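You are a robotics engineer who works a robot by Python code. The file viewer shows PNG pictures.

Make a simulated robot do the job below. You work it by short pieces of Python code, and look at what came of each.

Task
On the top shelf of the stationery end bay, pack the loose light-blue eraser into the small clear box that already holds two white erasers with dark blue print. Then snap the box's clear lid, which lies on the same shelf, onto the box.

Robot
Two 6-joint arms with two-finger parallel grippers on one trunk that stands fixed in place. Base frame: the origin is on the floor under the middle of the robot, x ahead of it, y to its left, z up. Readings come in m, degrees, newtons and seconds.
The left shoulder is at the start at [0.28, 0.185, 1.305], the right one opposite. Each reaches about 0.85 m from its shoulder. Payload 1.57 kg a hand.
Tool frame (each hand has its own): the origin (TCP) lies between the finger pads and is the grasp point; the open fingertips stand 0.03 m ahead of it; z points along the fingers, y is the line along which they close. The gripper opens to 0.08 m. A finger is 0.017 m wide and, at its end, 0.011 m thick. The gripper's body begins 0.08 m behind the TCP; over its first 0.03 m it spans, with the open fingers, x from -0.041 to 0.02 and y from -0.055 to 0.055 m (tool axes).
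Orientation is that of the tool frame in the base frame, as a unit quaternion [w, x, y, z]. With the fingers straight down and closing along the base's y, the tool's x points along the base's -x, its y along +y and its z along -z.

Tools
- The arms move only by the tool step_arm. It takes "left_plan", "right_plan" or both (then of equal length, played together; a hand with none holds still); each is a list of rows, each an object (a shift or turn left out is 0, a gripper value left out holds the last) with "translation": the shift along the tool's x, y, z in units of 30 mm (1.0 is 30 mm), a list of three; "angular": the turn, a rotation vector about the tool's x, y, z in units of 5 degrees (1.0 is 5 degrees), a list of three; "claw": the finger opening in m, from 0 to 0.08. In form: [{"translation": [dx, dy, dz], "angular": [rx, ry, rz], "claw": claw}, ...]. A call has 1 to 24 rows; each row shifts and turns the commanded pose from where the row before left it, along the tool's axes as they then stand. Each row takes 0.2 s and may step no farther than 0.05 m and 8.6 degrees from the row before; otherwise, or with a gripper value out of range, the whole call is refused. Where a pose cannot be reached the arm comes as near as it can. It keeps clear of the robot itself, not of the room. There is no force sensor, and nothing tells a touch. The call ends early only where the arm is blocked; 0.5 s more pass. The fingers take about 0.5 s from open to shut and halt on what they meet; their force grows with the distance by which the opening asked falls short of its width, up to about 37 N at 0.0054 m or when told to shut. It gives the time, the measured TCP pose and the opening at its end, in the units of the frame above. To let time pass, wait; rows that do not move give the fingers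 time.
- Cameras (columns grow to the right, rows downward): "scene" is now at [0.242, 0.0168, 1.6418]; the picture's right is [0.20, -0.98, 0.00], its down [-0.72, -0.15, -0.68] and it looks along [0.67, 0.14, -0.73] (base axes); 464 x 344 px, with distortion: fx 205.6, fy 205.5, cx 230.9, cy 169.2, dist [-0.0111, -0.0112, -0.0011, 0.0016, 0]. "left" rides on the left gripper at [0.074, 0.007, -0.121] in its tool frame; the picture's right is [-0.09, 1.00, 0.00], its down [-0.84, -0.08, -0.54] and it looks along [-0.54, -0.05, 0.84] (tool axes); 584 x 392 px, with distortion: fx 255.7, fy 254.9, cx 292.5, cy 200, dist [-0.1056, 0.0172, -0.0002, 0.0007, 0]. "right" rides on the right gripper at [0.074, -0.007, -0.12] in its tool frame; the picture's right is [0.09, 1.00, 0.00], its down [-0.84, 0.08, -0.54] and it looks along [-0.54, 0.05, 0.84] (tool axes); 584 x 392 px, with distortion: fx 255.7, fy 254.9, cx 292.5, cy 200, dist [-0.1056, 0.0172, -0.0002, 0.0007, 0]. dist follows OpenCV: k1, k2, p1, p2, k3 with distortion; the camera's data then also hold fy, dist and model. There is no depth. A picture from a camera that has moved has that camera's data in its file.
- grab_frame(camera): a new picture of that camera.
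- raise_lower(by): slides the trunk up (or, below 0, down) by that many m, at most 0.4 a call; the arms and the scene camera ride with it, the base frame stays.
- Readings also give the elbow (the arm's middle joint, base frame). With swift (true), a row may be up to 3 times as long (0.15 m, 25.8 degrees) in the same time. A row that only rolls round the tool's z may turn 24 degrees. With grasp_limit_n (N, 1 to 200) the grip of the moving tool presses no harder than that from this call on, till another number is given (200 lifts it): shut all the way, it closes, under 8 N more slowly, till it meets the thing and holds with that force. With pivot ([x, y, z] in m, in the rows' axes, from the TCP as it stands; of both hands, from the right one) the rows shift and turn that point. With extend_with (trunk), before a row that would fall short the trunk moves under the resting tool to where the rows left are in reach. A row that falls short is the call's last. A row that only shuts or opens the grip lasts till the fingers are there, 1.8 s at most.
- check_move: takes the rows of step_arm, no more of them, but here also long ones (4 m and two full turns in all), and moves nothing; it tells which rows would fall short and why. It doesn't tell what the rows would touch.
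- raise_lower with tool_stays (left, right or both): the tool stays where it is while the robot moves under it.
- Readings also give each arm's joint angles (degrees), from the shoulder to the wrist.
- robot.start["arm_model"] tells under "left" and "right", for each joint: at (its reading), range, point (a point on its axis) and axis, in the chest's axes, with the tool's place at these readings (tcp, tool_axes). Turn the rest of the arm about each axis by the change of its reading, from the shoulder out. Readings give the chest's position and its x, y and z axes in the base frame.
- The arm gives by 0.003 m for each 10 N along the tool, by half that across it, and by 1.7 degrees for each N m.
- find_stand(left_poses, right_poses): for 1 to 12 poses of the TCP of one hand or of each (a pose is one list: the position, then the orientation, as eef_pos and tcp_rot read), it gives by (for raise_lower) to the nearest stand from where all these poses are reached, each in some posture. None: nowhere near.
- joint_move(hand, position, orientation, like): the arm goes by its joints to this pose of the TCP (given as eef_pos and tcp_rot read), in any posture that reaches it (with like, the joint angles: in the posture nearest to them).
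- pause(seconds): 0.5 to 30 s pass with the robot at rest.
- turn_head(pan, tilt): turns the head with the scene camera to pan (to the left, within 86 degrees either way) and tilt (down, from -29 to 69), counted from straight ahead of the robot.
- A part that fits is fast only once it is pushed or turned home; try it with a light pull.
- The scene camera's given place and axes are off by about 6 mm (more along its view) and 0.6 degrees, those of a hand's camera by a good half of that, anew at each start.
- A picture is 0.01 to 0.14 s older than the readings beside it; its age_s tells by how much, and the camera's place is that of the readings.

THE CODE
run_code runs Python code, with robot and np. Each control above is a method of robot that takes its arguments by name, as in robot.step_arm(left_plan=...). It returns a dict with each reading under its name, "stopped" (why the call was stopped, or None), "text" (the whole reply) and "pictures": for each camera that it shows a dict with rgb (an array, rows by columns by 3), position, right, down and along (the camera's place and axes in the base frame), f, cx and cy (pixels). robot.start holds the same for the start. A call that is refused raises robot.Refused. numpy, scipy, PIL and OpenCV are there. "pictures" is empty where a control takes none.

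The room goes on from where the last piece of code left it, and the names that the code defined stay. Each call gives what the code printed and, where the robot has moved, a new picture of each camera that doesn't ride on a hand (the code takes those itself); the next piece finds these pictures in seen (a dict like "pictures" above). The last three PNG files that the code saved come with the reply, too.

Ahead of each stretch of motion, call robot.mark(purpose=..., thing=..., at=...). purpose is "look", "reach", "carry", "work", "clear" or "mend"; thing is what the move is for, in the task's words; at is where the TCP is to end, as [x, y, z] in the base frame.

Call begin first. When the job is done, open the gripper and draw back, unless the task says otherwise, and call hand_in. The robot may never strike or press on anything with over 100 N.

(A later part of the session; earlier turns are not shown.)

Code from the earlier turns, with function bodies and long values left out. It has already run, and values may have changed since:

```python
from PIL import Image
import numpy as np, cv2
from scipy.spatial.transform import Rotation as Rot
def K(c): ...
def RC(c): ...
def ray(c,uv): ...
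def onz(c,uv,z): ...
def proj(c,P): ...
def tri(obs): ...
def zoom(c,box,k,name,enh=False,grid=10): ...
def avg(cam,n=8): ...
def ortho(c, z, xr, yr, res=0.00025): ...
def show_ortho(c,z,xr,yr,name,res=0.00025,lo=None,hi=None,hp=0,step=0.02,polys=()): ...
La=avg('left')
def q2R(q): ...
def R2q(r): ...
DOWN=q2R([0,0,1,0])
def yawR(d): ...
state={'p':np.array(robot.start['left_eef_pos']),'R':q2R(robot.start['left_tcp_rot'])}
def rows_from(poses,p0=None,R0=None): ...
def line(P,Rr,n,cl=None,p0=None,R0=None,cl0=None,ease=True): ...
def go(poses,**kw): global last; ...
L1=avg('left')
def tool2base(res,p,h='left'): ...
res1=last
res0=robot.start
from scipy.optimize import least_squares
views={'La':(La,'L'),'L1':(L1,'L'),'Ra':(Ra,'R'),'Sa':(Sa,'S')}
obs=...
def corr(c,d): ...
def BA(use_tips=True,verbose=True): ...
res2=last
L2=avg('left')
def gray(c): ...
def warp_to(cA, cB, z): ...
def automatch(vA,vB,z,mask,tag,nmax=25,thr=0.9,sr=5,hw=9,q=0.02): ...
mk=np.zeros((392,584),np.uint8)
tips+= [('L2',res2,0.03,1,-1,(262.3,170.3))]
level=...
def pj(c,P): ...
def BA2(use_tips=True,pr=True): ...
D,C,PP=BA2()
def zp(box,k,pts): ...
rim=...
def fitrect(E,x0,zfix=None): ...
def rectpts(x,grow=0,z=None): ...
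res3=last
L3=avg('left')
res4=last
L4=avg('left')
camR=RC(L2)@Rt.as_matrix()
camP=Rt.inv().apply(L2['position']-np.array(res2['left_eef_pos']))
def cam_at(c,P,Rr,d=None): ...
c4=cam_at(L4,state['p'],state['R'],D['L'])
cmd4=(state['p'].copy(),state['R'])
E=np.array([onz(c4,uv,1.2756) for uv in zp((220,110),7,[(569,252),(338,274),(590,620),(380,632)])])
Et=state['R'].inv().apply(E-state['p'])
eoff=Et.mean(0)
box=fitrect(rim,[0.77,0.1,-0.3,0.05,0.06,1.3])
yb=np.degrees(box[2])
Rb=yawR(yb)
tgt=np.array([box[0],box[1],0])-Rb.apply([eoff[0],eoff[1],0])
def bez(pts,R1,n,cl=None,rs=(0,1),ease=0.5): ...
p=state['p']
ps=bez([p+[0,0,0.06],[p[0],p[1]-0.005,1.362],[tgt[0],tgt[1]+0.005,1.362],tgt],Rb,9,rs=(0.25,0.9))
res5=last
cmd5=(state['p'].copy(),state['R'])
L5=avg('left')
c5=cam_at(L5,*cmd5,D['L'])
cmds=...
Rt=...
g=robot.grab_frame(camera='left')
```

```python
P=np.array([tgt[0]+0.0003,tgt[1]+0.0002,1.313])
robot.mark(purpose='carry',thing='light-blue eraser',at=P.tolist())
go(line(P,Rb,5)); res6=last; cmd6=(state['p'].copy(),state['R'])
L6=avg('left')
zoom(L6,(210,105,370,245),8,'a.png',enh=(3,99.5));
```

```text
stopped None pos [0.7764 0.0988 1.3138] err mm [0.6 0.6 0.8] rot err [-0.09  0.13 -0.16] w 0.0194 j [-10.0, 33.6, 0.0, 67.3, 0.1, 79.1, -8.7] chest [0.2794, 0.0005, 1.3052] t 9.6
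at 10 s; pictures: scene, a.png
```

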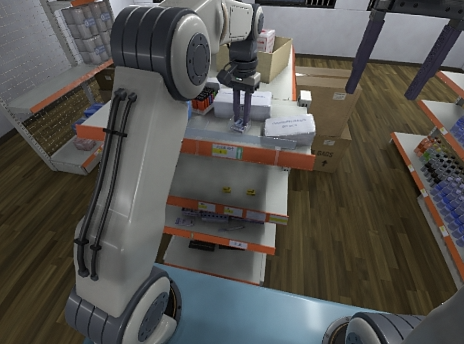

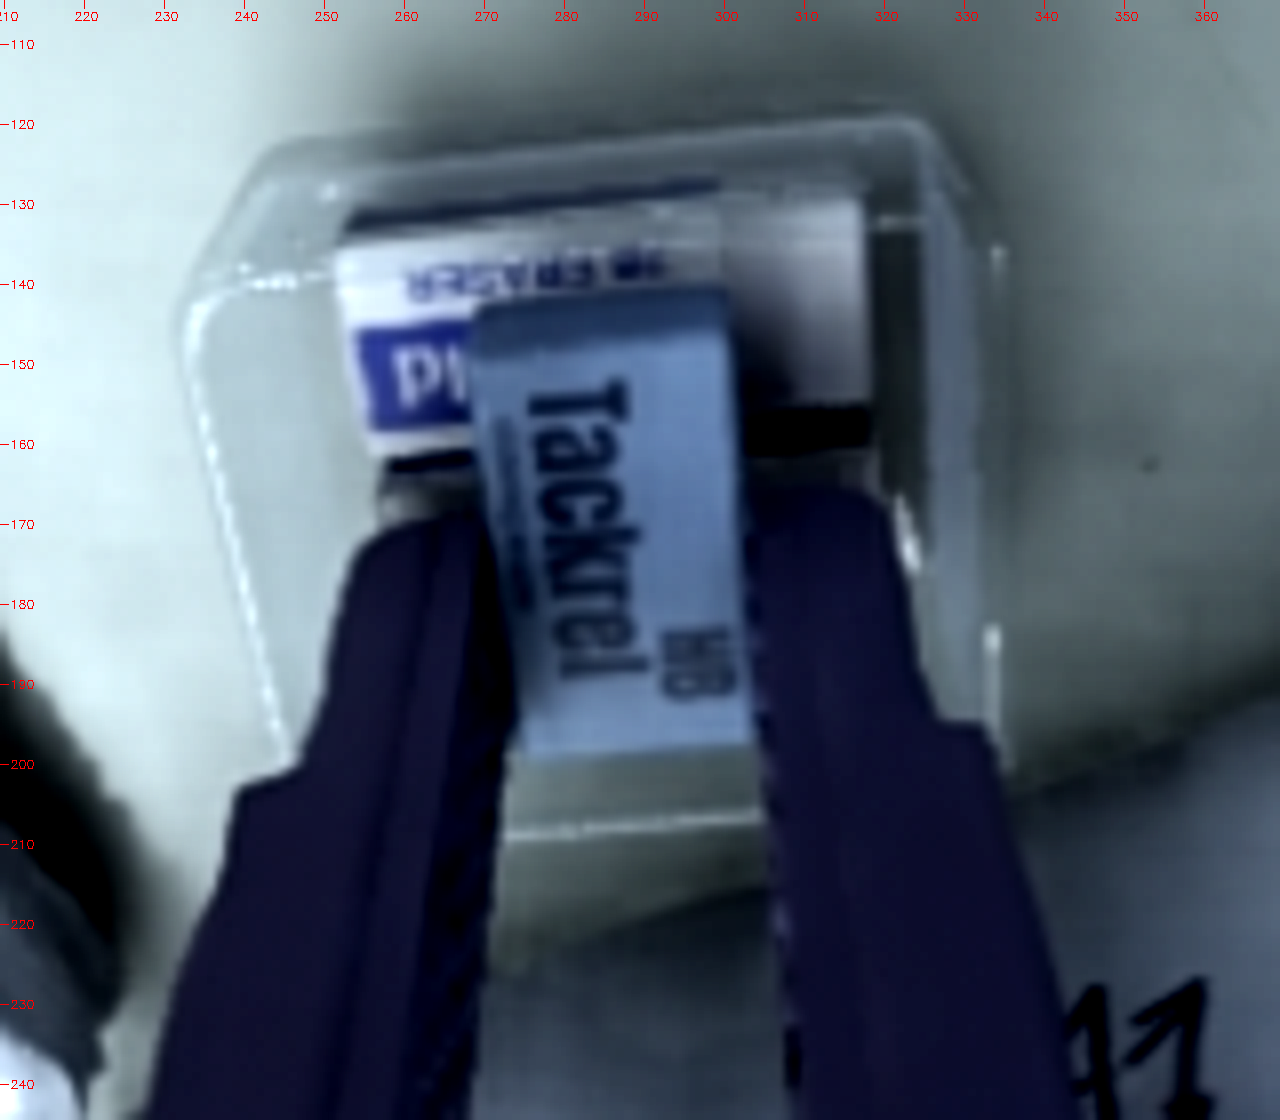

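```python
robot.mark(purpose='clear',thing='light-blue eraser',at=state['p'].tolist())
go([(state['p'],state['R'],0.0255)]); res7=last
L7=avg('left')
zoom(L7,(210,105,370,245),8,'a.png',enh=(3,99.5));
Image.fromarray(L7['rgb']).resize((1168,784),Image.LANCZOS).save('b.png')
```

```text
stopped None pos [0.7765 0.0987 1.3135] err mm [0.7 0.5 0.5] rot err [ 0.02  0.11 -0.16] w 0.0277 j [-10.0, 33.7, 0.0, 67.3, 0.0, 79.1, -8.7] chest [0.2794, 0.0005, 1.3052] t 10.4
at 10 s; pictures: scene, a.png, b.png
```

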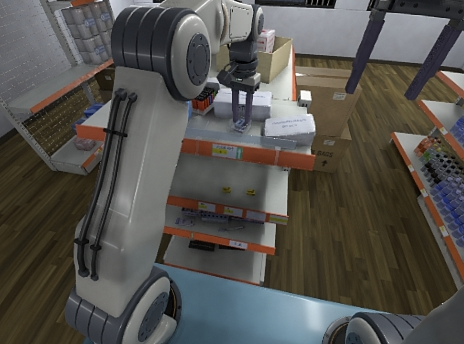

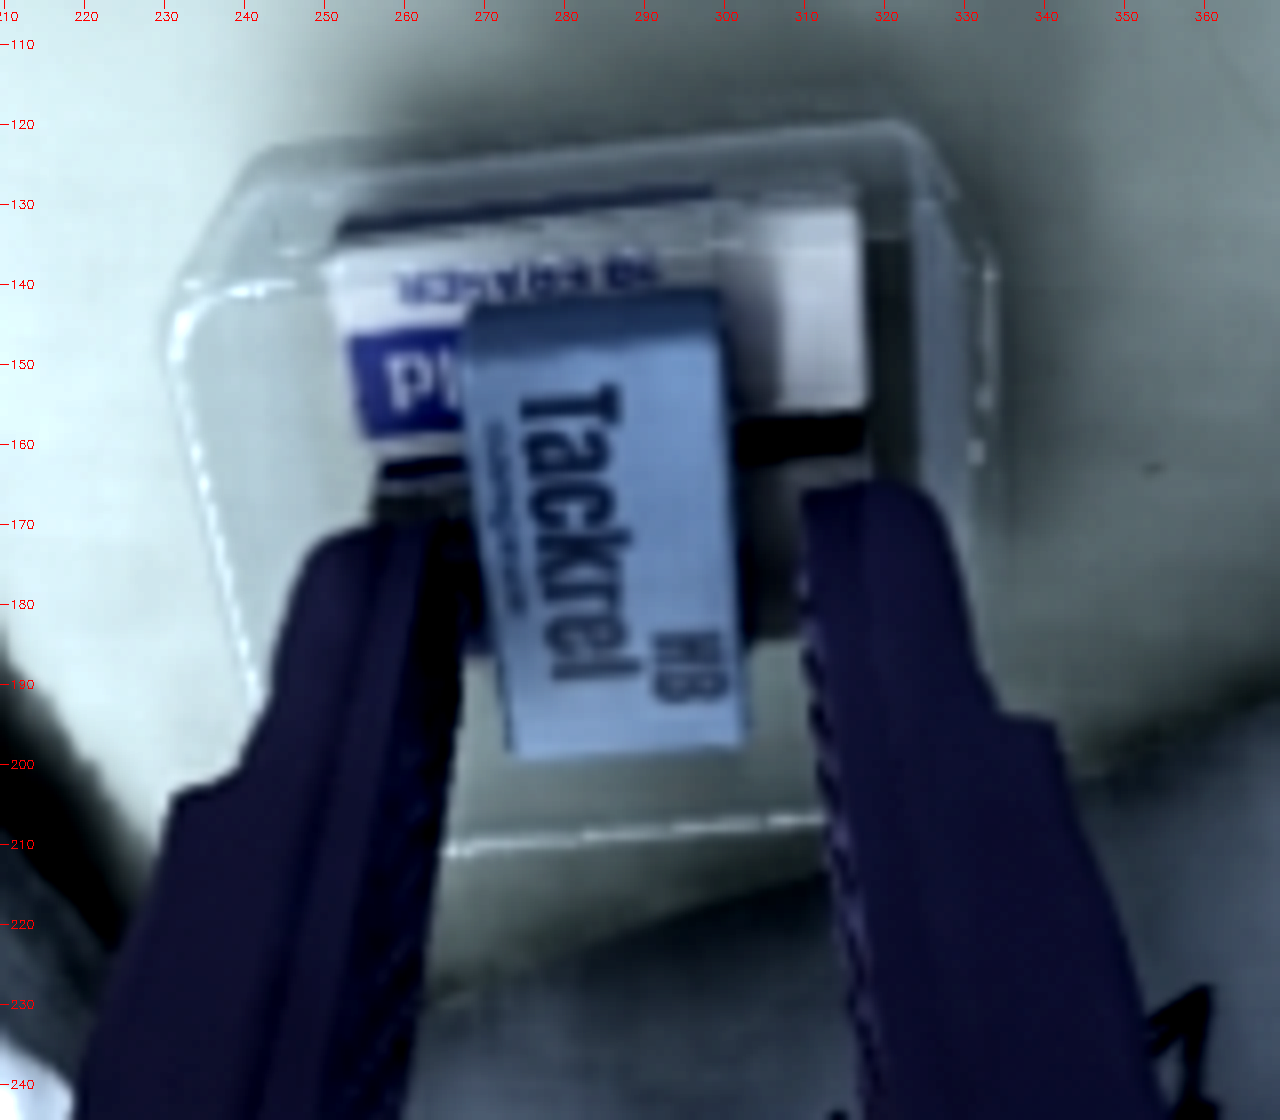

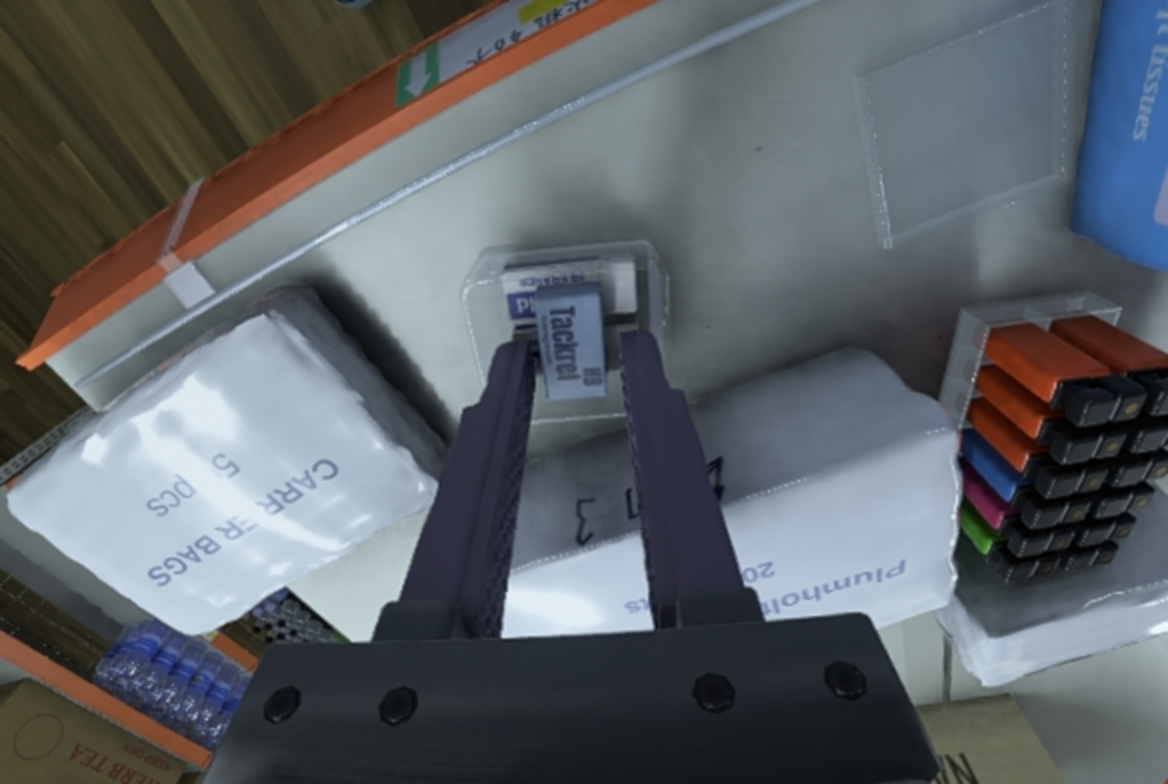

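```python
zoom(L7,(415,0,555,135),9,'a.png',enh=(10,99.7));
zoom(L5,(390,0,530,135),9,'b.png',enh=(10,99.7));
lidg=np.array([0.759,0.235,0,0.0525,0.0615,1.272])
show_ortho(C['Ra'],1.272,(0.70,0.82),(0.17,0.30),'c.png',res=0.00015,lo=85,hi=150,step=0.01,polys=[rectpts(lidg)]);
```

```text
at 10 s; pictures: a.png, b.png, c.png
```

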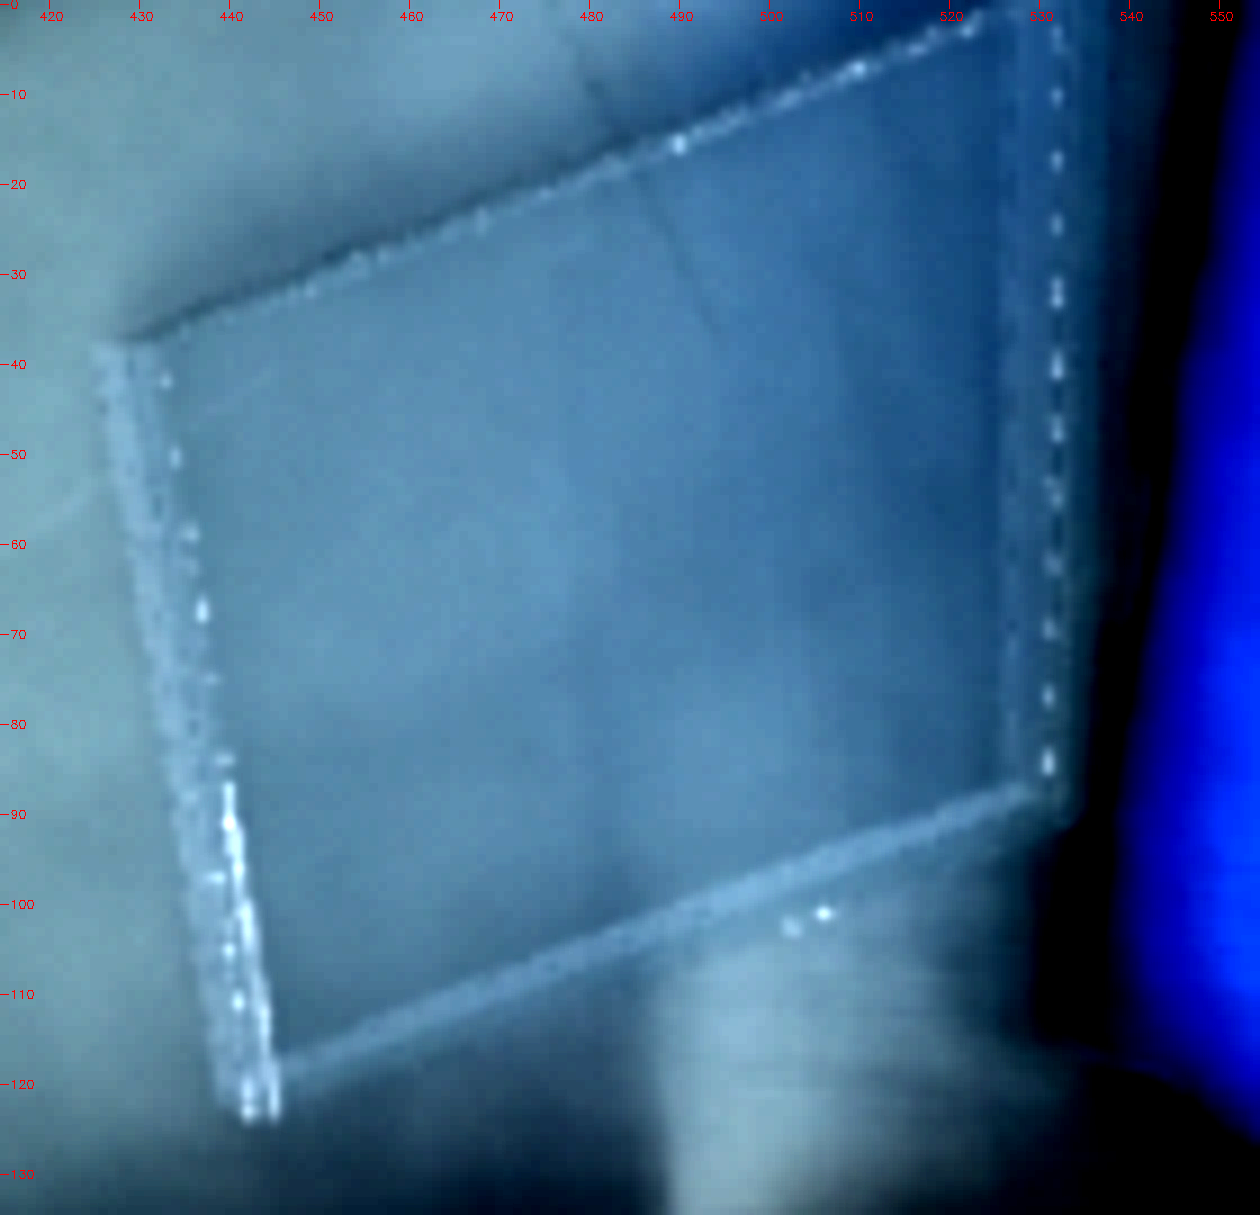

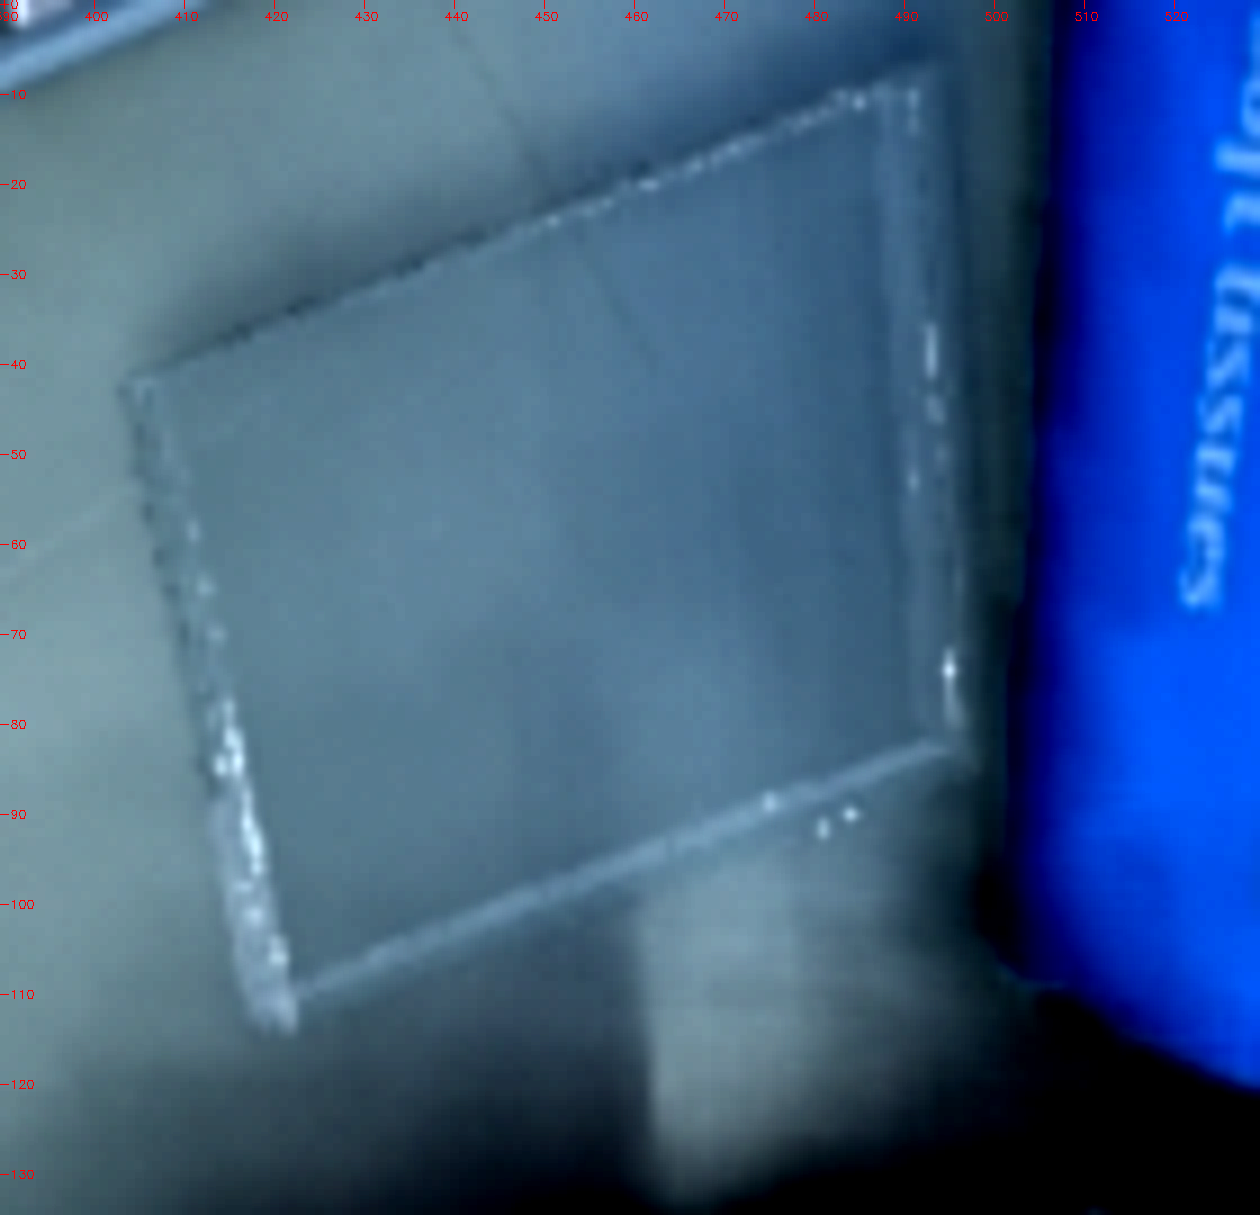

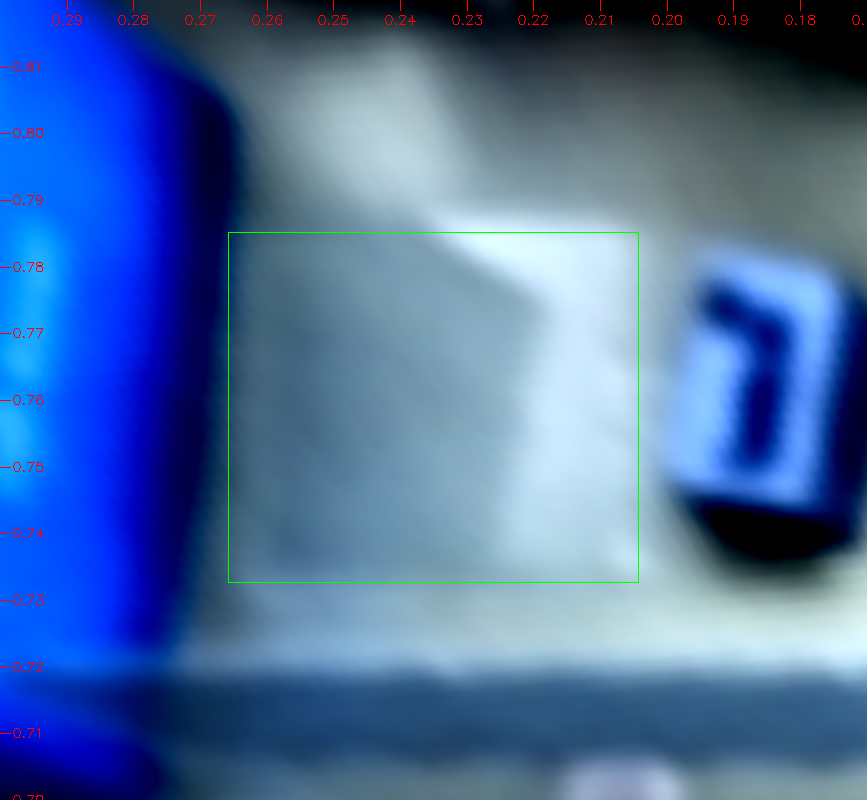

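```python
p=state['p'].copy()
robot.mark(purpose='clear',thing='light-blue eraser',at=[float(p[0]),float(p[1]),1.345])
up=line([p[0],p[1],1.345],state['R'],3,cl=0.0277,ease=False); up=[(a,b,None) for a,b,c in up]
sv=dict(state); state['p']=up[-1][0]
H=np.array([0.759,0.235,1.335])
ps=bez([[p[0],p[1],1.375],[0.759,0.225,1.375],H],yawR(-90),10,cl=lambda t:0.030+(0.064-0.030)*min(1,t/0.7),rs=(0,0.9),ease=0.2)
state.update(sv)
for q in ps: print(np.round(q[0],4),round(q[2],3))
print(robot.check_move(left_plan=rows_from(up+ps))['text'])
```

```text
[0.7755 0.1008 1.352 ] 0.035
[0.7744 0.1092 1.3583] 0.04
[0.7725 0.1232 1.363 ] 0.045
[0.7701 0.1417 1.3658] 0.049
[0.7674 0.1629 1.3662] 0.054
[0.7647 0.1844 1.3642] 0.059
[0.7623 0.2039 1.3596] 0.064
[0.7605 0.2196 1.3528] 0.064
[0.7593 0.23   1.3444] 0.064
[0.759 0.235 1.335] 0.064
every row is in reach
at 10 s; pictures: scene
```

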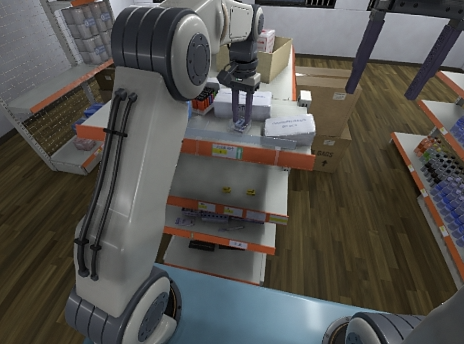

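```python
robot.mark(purpose='reach',thing="box's clear lid",at=[0.759,0.235,1.296])
go(up+ps); res8=last; cmd8=(state['p'].copy(),state['R'])
L8=avg('left')
camP=np.array([0.0732,0.0067,-0.1207])
Rs=[Rot.from_matrix(RC(c)@cmds[n][1].as_matrix()) for n,c in (('La',La),('L1',L1),('L2',L2),('L3',L3),('L4',L4),('L5',L5))]
camR=Rot.concatenate(Rs).mean().as_matrix()
c8=cam_at(L8,*cmd8,D['L'])
Image.fromarray(L8['rgb']).resize((1168,784),Image.LANCZOS).save('a.png')
show_ortho(c8,1.272,(0.70,0.82),(0.17,0.30),'b.png',res=0.00012,hp=8,step=0.01,polys=[rectpts(lidg)])
zoom(L8,(210,90,370,230),8,'c.png',enh=(15,99.7));
```

```text
stopped None pos [0.7592 0.2339 1.3334] err mm [ 0.2 -1.1 -1.6] rot err [-0.16 -0.16  0.16] w 0.0635 j [6.0, 28.5, 0.0, 71.9, 0.1, 79.4, -95.9] chest [0.2795, 0.0005, 1.3052] t 13.5
at 13 s; pictures: scene, a.png, b.png, c.png
```

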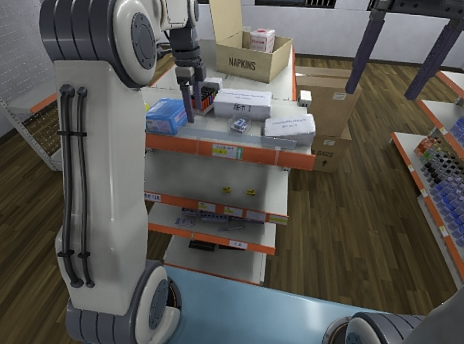

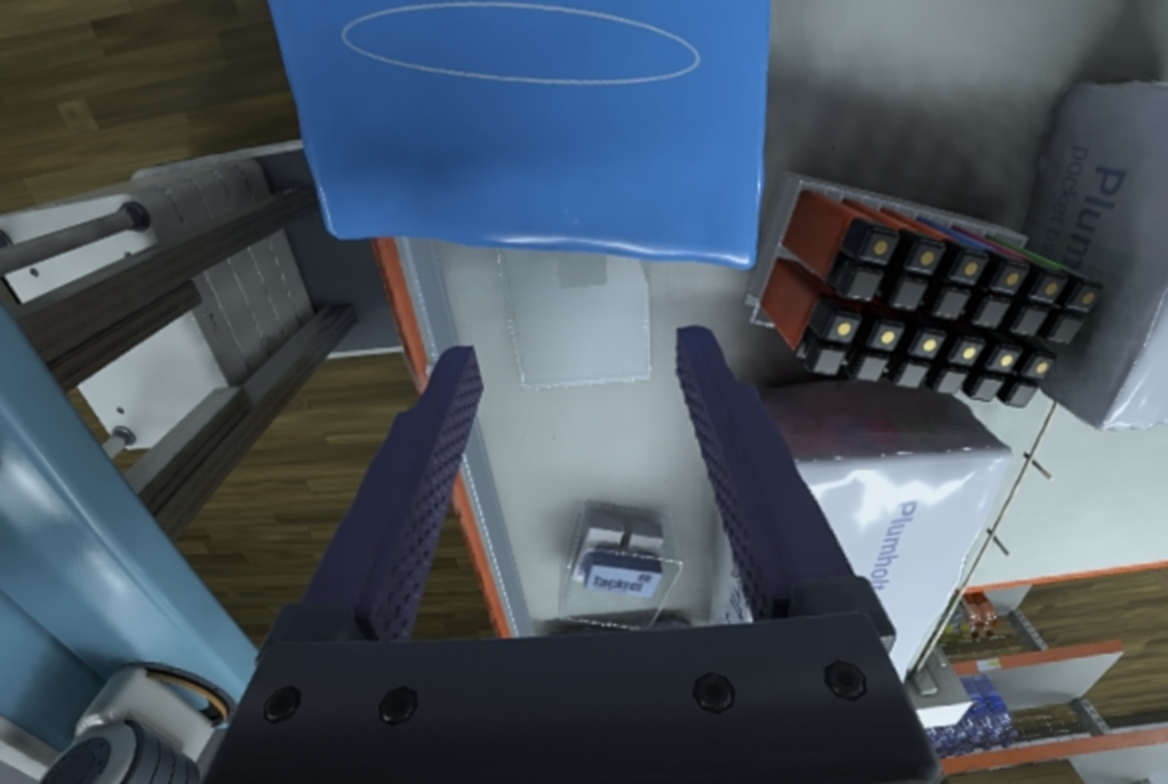

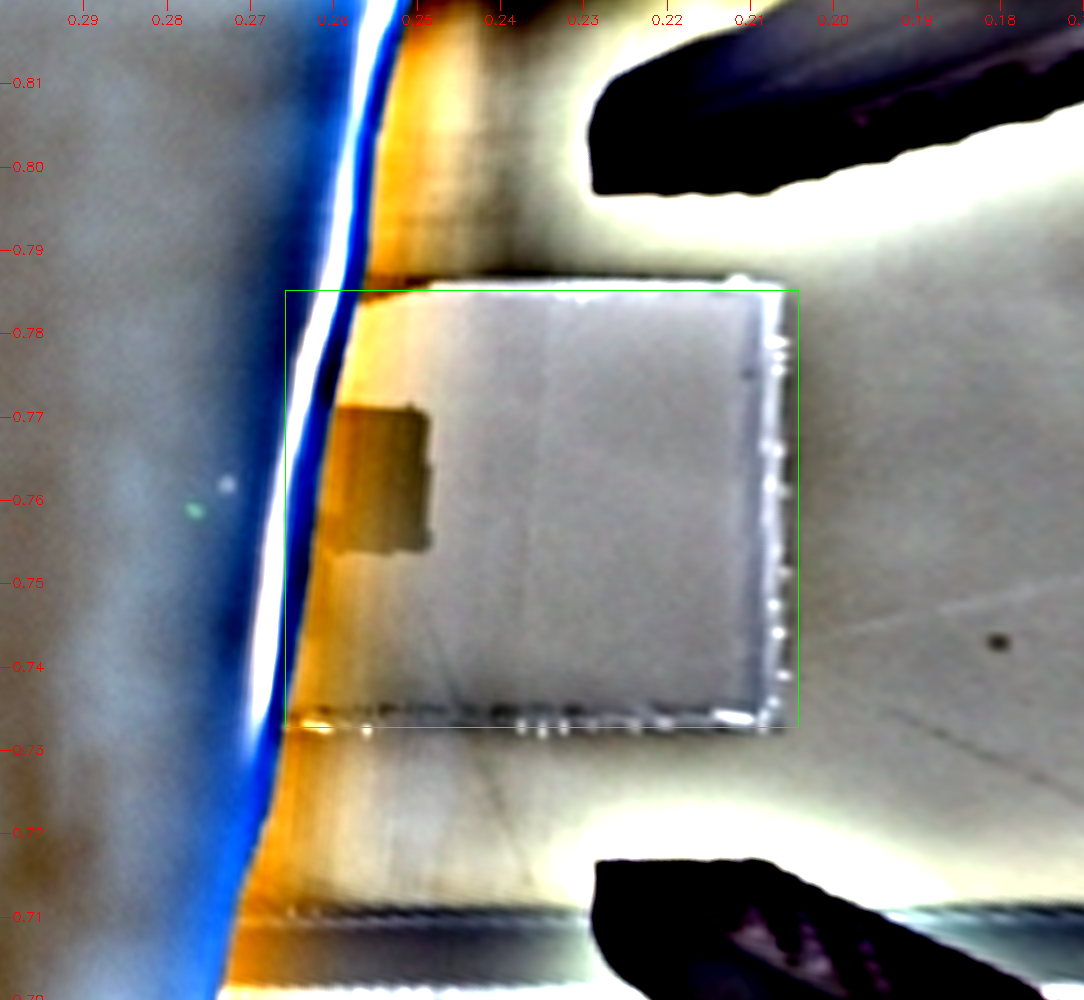

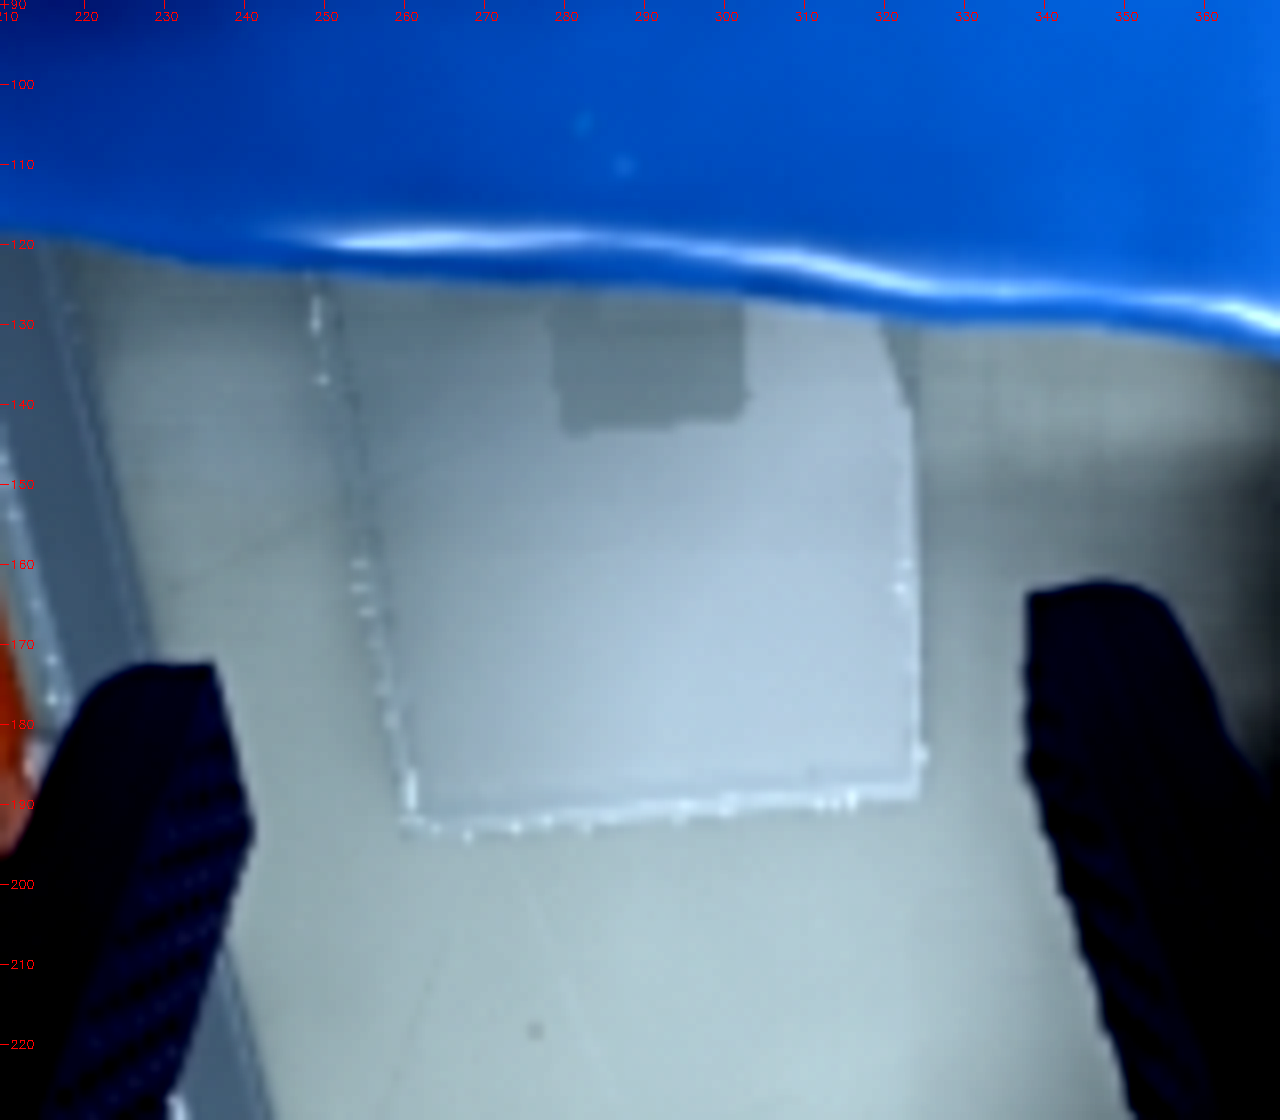

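```python
def darkspot(c,uv,r=3):
    g=c['f32'].mean(2); g=cv2.GaussianBlur(g,(0,0),0.8)-cv2.GaussianBlur(g,(0,0),2.5)
    x,y=int(round(uv[0])),int(round(uv[1])); w=g[y-r:y+r+1,x-r:x+r+1]; j,i=np.unravel_index(w.argmin(),w.shape); x+=i-r;y+=j-r
    dx=(g[y,x-1]-g[y,x+1])/2/(g[y,x-1]+g[y,x+1]-2*g[y,x]); dy=(g[y-1,x]-g[y+1,x])/2/(g[y-1,x]+g[y+1,x]-2*g[y,x])
    return (float(x+dx),float(y+dy)),round(float(g[y,x]),1)
cmds.update({'L6':cmd6,'L7':cmd6,'L8':cmd8})
LV={'La':(La,res0),'L1':(L1,res1),'L2':(L2,res2),'L3':(L3,res3),'L5':(L5,res5),'L7':(L7,res7),'L8':(L8,res8)}
def blend(n,c,r,w=0.5):
    P,Rc=cmds[n]; Rm=q2R(r['left_tcp_rot']); Rcam=Rot.from_matrix(RC(c).T@camR)
    Rb_=Rot.concatenate([Rc,Rc,Rm,Rcam]).mean()
    return 0.5*P+0.25*np.array(r['left_eef_pos'])+0.25*(c['position']-Rb_.apply(camP)),Rb_
for n,(c,r) in LV.items(): views[n]=(cam_at(c,*blend(n,c,r)),'L')
for nm,(v0,uv0),vs_ in (('spA',('L2',(272.1,137.9)),('L1','L2','L3','L5','L7','L8')),('spB',('L5',(344.25,148.75)),('L5','L7','L3','L2','L8'))):
    P=onz(corr(views[v0][0],D['L']),uv0,1.264); obs[nm]={}
    for v in vs_:
        uv=pj(corr(views[v][0],D['L']),P)[0]; u2,s_=darkspot(views[v][0],uv); print(nm,v,np.round(uv,1),np.round(u2,1),s_)
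        if s_<-1.5 and not (nm=='spB' and v in('L2','L3','L8')): obs[nm][v]=u2
zoom(L7,(180,0,330,70),9,'a.png');zoom(L5,(180,0,330,70),9,'b.png');zoom(L3,(60,0,360,130),5,'c.png',grid=20);
```

```text
spA L1 [278.5 121.3] [280.5 121.7] -40.0
spA L2 [272.1 137.9] [275.7 139.6] -21.9
spA L3 [271.6 145.2] [274.3 144.4] -23.3
spA L5 [365.9  72.5] [364.2  72. ] -8.7
spA L7 [378.4  76.5] [378.8  74.1] -11.4
spA L8 [275.9 218.4] [276.4 218.4] -4.8
spB L5 [344.2 148.8] [344.2 148.9] -4.1
spB L7 [351.5 163.9] [353.6 162.9] -4.5
spB L3 [249.  217.8] [247.9 220.8] -3.2
spB L2 [251.3 203. ] [247.9 204.1] -3.3
spB L8 [330.4 241.4] [332.5 240. ] -2.0
at 13 s; pictures: a.png, b.png, c.png
```

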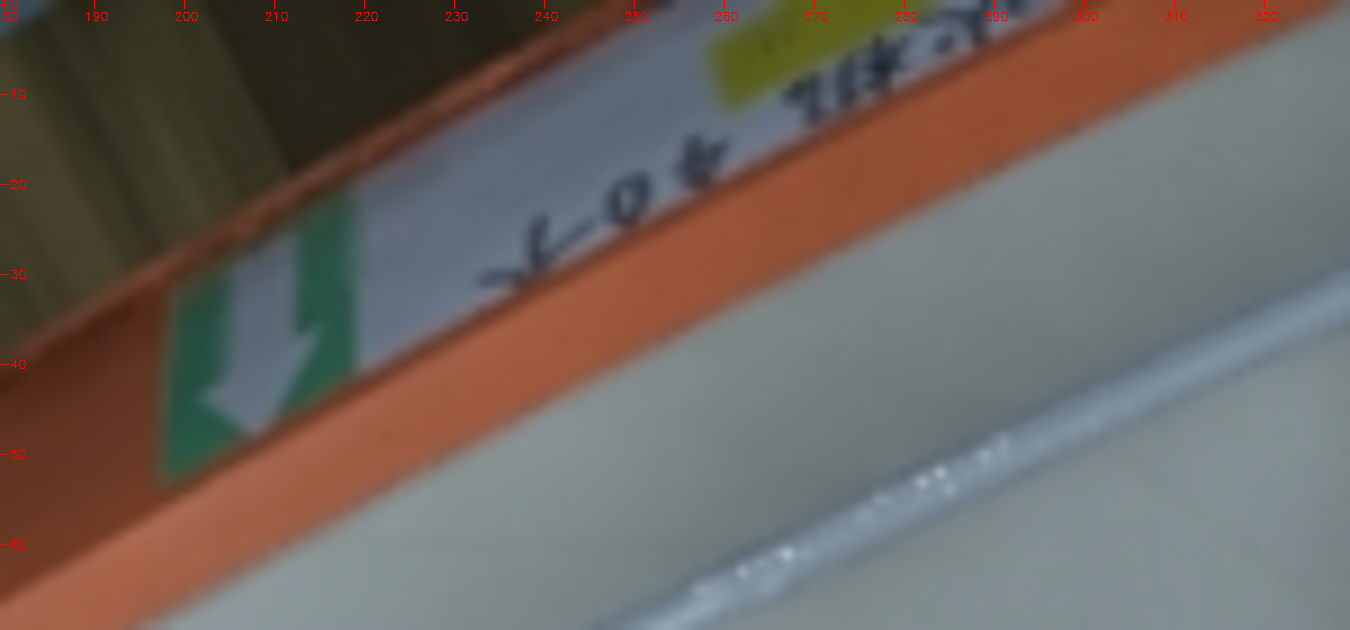

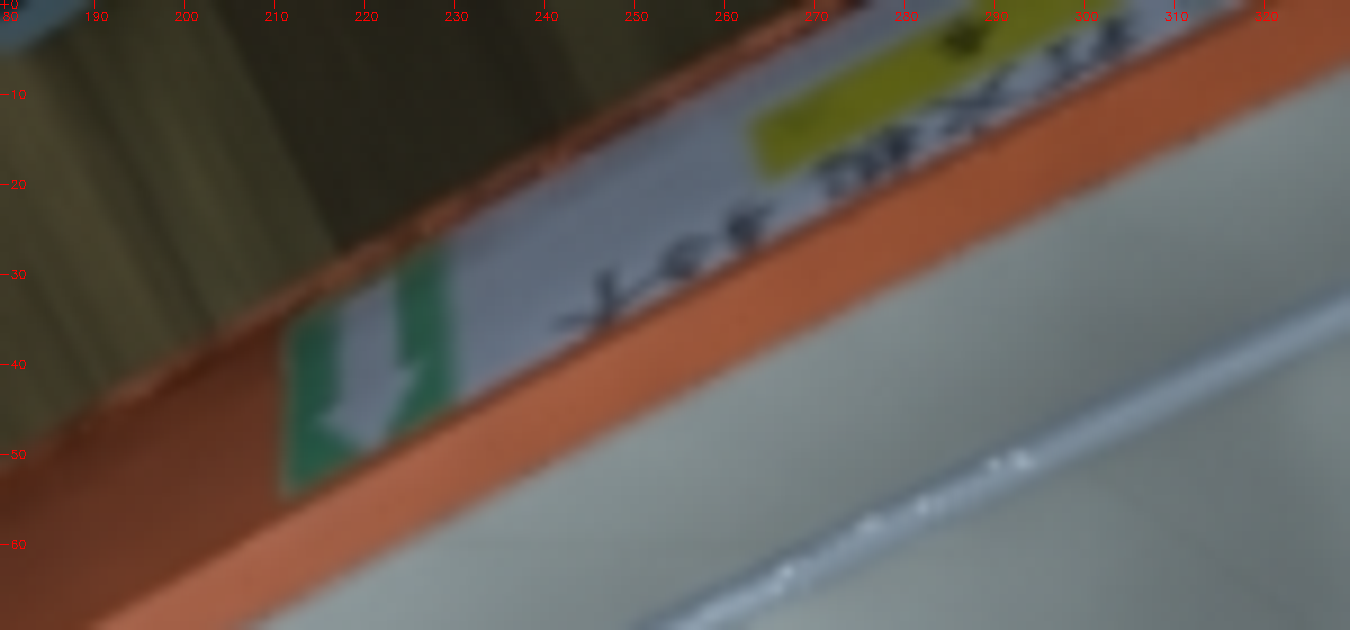

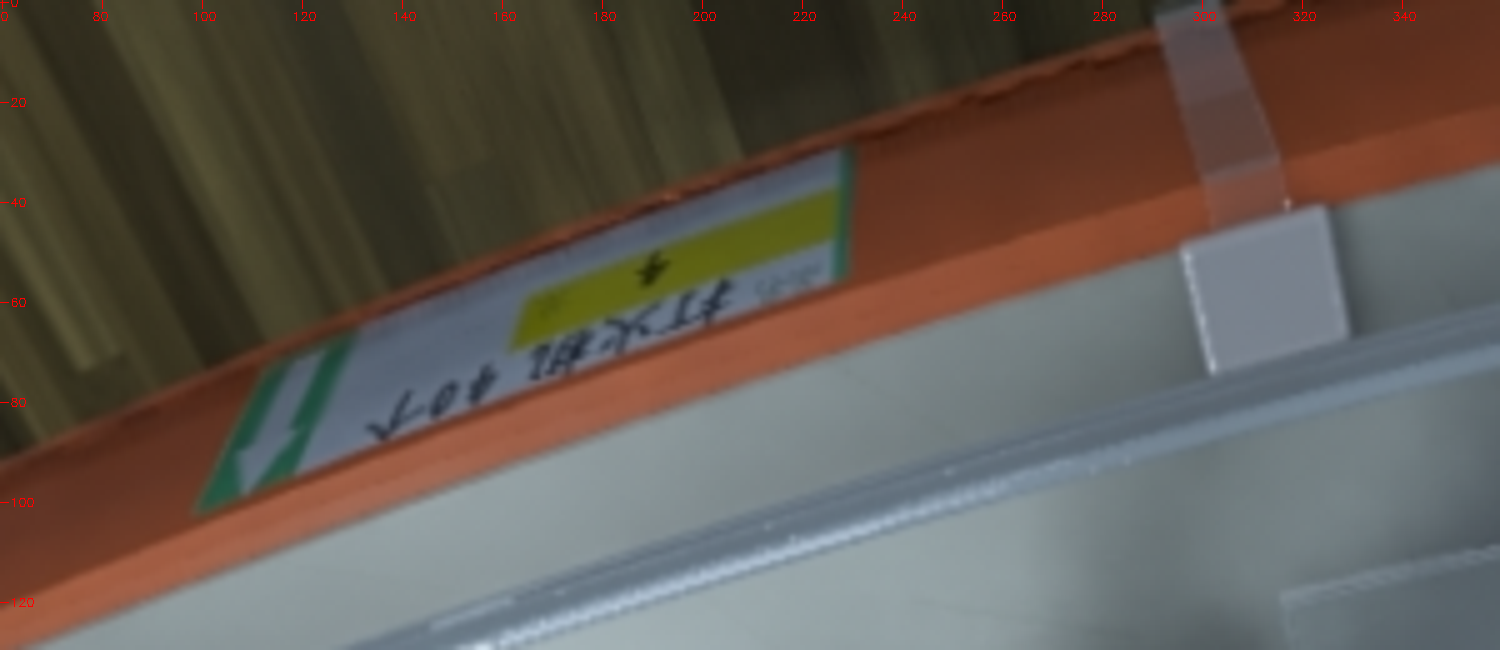

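```python
obs['spA'].update({'L1':(276.5,122),'L2':(272.1,137.9),'L3':(269.2,144.8)}); obs['spB']['L8']=(332.5,240.0)
for v,dd in {'L7':{'labTR':(197.3,53.6),'labBR':(198.6,31.7),'c2FL':(106.5,146),'c2FR':(93.5,154),'c2NL':(94,130),'c2NR':(81,138),'gR':(37.5,193.5)},
 'L5':{'labTR':(210.8,54.7),'labBR':(211,35.3),'lab4':(286.4,3.9),'wNR':(257,123.9),'wNL':(312.75,118.5)},
 'L3':{'labTR':(97.5,103.1),'labBR':(112.1,73.9),'labTL':(229.3,55.5),'lab4':(189.9,52.9),'c1FL':(329.5,67.1),'c1NL':(324.9,40.5),'eNL':(304.2,145.5),'eNR':(271.5,149),'eFL':(307,198),'eFR':(277.8,199.8),'wNR':(142.25,187.25),'wNL':(204,190.25),'wFR':(155.5,233.4),'wFL':(209.9,235.5)},
 'L8':{'bE1':(171,17.5),'bE2':(349,28.5)}}.items():
    for n,uv in dd.items(): obs[n][v]=uv
level.append(['spA','spB'])
views['T']=(cam_at(L8,np.zeros(3),Rot.identity()),'L'); rid={'left_eef_pos':[0,0,0],'left_tcp_rot':[1,0,0,0]}
tips=[('T',rid,w,sx,sy,uv) for (v,rs,w,sx,sy,uv) in tips]+[('T',rid,0.0637,1,1,(337.8,163.5)),('T',rid,0.0637,1,-1,(236.3,172.2)),('T',rid,0.0637,-1,-1,(241.3,194)),('T',rid,0.0637,-1,1,(337.3,186))]
automatch('L1','L5',0,mk,'fl',thr=0.85,sr=7,q=0.003);automatch('L1','L3',0,mk,'fl',thr=0.85,sr=7,q=0.003)
for ut in (False,True):
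    D,C,PP=BA2(ut)
    for n in ('spA','spB','c1FL','eNL','eFR','wNL','gL','bE1'): print(n,np.round(PP[n],4),end='; ')
    print()
print({v:np.round(pj(C[v],PP['spA'])[0]-uv,1) for v,uv in obs['spA'].items()})
```

```text
fl L1 L5 11
fl L1 L3 17
cost 178.64514341820916 521 228
L [ 1.4 -6.4 -0.7] [ 0.15 -0.45 -0.08] sd [0.6 1.7 2.5] [0.13 0.11 0.15]
R [ 4.  -0.7 -1. ] [-0.18 -0.19 -0.06] sd [3.5 2.4 2.9] [0.32 0.34 0.3 ]
S [-0.7 -2.8  0.1] [-0.26  0.06 -0.49] sd [4.4 5.  5. ] [0.47 0.42 0.59]
tip [-0.  0. -0.]
La [-0.1 -0.  -0. ] [-0.04 -0.01 -0.01]
L1 [ 0.2 -0.5 -0.2] [-0.17 -0.08  0.04]
Ra [ 0.1 -0.  -0. ] [-0.01 -0.01 -0.  ]
Sa [-0. -0.  0.] [-0.    0.   -0.01]
L2 [-0.9  0.4 -0.1] [-0.17  0.04  0.06]
L3 [ 0.5 -0.1  0. ] [ 0.09  0.05 -0.  ]
L5 [ 0.3 -0.3 -0.2] [ 0.07 -0.06 -0.05]
L7 [-0.4  0.5  0.8] [ 0.06  0.04 -0.03]
L8 [ 0.1 -0.  -0.1] [ 0.03 -0.02 -0.  ]
T [-0.  0. -0.] [ 0.  0. -0.]
spA [0.742  0.1727 1.2638]; spB [0.7932 0.1408 1.2636]; c1FL [0.7069 0.2172 1.2662]; eNL [0.7439 0.194  1.2753]; eFR [0.776  0.1688 1.2755]; wNL [0.7548 0.1264 1.2789]; gL [0.7083 0.2774 1.2927]; bE1 [0.7169 0.3294 1.3226]; 
cost 183.01930762910837 543 228
L [ 1.9 -6.5 -0.5] [ 0.17 -0.47 -0.17] sd [0.4 0.6 1.3] [0.12 0.11 0.13]
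R [ 4.4 -0.6 -0.9] [-0.18 -0.17 -0.08] sd [3.5 2.4 2.8] [0.3  0.33 0.3 ]
S [-1.  -2.9  0.4] [-0.26  0.07 -0.52] sd [4.4 5.  5. ] [0.46 0.42 0.6 ]
tip [-0.2  0.8 -0. ]
La [-0.   0.1  0. ] [-0.02 -0.01  0.  ]
L1 [ 0.  -0.4 -0.1] [-0.15 -0.07  0.04]
Ra [ 0.1 -0.  -0. ] [-0.01 -0.01 -0.  ]
Sa [-0. -0.  0.] [-0.    0.   -0.01]
L2 [-1.   0.4 -0. ] [-0.15  0.05  0.06]
L3 [ 0.4 -0.   0.1] [ 0.1   0.06 -0.  ]
L5 [ 0.1 -0.4 -0.2] [ 0.07 -0.06 -0.04]
L7 [-0.5  0.5  0.7] [ 0.06  0.05 -0.03]
L8 [-0.1 -0.3 -0.3] [ 0.01 -0.    0.  ]
T [ 0. -0.  0.] [-0. -0.  0.]
spA [0.7423 0.1731 1.2637]; spB [0.7935 0.1412 1.2635]; c1FL [0.7073 0.2177 1.2659]; eNL [0.7443 0.1944 1.2751]; eFR [0.7763 0.1692 1.2752]; wNL [0.7551 0.1268 1.2787]; gL [0.7088 0.2779 1.2924]; bE1 [0.7174 0.3297 1.3225]; 
{'L1': array([ 0.2, -0.1]), 'L2': array([ 0.1, -0.2]), 'L3': array([ 0.1, -0. ]), 'L5': array([-0.1, -0.1]), 'L7': array([-0.2,  0.1]), 'L8': array([0.3, 0.2])}
at 13 s; pictures: none, as the robot has not moved
```

```python
ZS=1.2636
LE=[('L8','-b',1,zp((210,90),8,[(470,836),(590,828),(800,808),(915,797)])),('L8','+a',1,zp((210,90),8,[(913,410),(918,560),(921,750)])),('L8','-a',1,zp((210,90),8,[(305,300),(352,570),(400,820)])),
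('L7','-b',0,zp((415,0),9,[(93,345),(150,680),(218,1095)])),('L7','+b',1,zp((415,0),9,[(1080,100),(1078,500),(1072,810)])),('L7','+a',1,zp((415,0),9,[(290,1120),(1070,828)])),('L7','-a',0,zp((415,0),9,[(140,340),(680,138),(965,20)])),
('L3','-a',0,zp((300,80),9,[(145,347),(600,245),(1108,143)])),('L3','+b',1,zp((300,80),9,[(1117,170),(1122,500),(1115,870)])),('L3','+a',1,zp((300,80),9,[(370,1040),(800,948),(1105,890)])),('L3','-b',0,zp((300,80),9,[(145,360),(190,585),(265,930)]))]
def fl_(x):
    r=[]; ca,sa=np.cos(x[2]),np.sin(x[2])
    for v,e,top,pts in LE:
        for uv in pts:
            p=onz(C[v],uv,x[5] if top else ZS)[:2]-x[:2]; a=ca*p[0]+sa*p[1]; b=-sa*p[0]+ca*p[1]; sg=1 if e[0]=='+' else -1
            r.append(((a-sg*x[3]/2) if e[1]=='a' else (b-sg*x[4]/2))*1000)
    return np.array(r)
s_=least_squares(fl_,lidg,x_scale=0.01); lid=s_.x; print(np.round(lid,4),np.degrees(lid[2]),np.round(s_.fun,1))
def overlay(c,bx,k,polys,name,enh=(10,99.7),cols=((0,255,0),(255,0,0),(255,255,0),(255,0,255))):
    a=zoom(c,bx,k,name,enh=enh)
    for P,col in zip(polys,cols):
        Q=np.concatenate([np.linspace(P[i],P[(i+1)%len(P)],12) for i in range(len(P))]); uv=(pj(c,Q)-np.array(bx[:2])+.5)*k
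        for q in uv: cv2.circle(a,(int(round(q[0])),int(round(q[1]))),2,col,-1)
    Image.fromarray(a).save(name)
overlay(C['L7'],(415,0,555,135),8,[rectpts(lid),rectpts(lid,z=ZS)],'a.png')
overlay(C['L8'],(230,100,350,210),9,[rectpts(lid),rectpts(lid,z=ZS)],'b.png')
rim['L7']={'-b':zp((210,105),8,[(178,340),(196,455),(225,580),(255,690)]),'-a':zp((210,105),8,[(235,291),(275,285),(720,245)]),'+a':zp((210,105),8,[(455,851),(610,835),(800,819)]),'+b':zp((210,105),8,[(989,275),(985,395)])}
rim['L5']={'-b':zp((210,105),8,[(263,235),(278,330),(293,405),(322,545)]),'-a':zp((210,105),8,[(320,178),(355,175)]),'+b':zp((210,105),8,[(940,400),(938,540)])}
box=fitrect({k:rim[k] for k in('L1','L2','L3','L5')},[0.77,0.1,-0.3,0.05,0.06,1.3]); box7=fitrect({'L7':rim['L7']},box,box[5])
overlay(C['L8'],(265,240,355,325),12,[rectpts(box7),rectpts(box7,z=ZS)],'c.png',enh=(1,99.7))
```

```text
[ 0.7602  0.2349 -0.0075  0.0533  0.0612  1.2705] -0.4293262743663077 [-0.1 -0.2  0.3  0.6 -0.4 -0.2 -0.3 -1.4 -1.4 -1.  -0.3 -0.3  0.1 -1.1
 -0.5 -0.   0.6  0.4  0.4  0.9  0.5  0.   0.5  1.4  0.4  0.7  0.6 -0.4
 -0.3  0.4  0.  -0.2  0. ]
c [0.7669 0.101 ] yaw -18.7 dims [47.3 55.3] z 1.298 rms 0.24
c [0.7668 0.1003] yaw -18.7 dims [47.2 55.5] z 1.298 rms 0.19
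at 13 s; pictures: a.png, b.png, c.png
```

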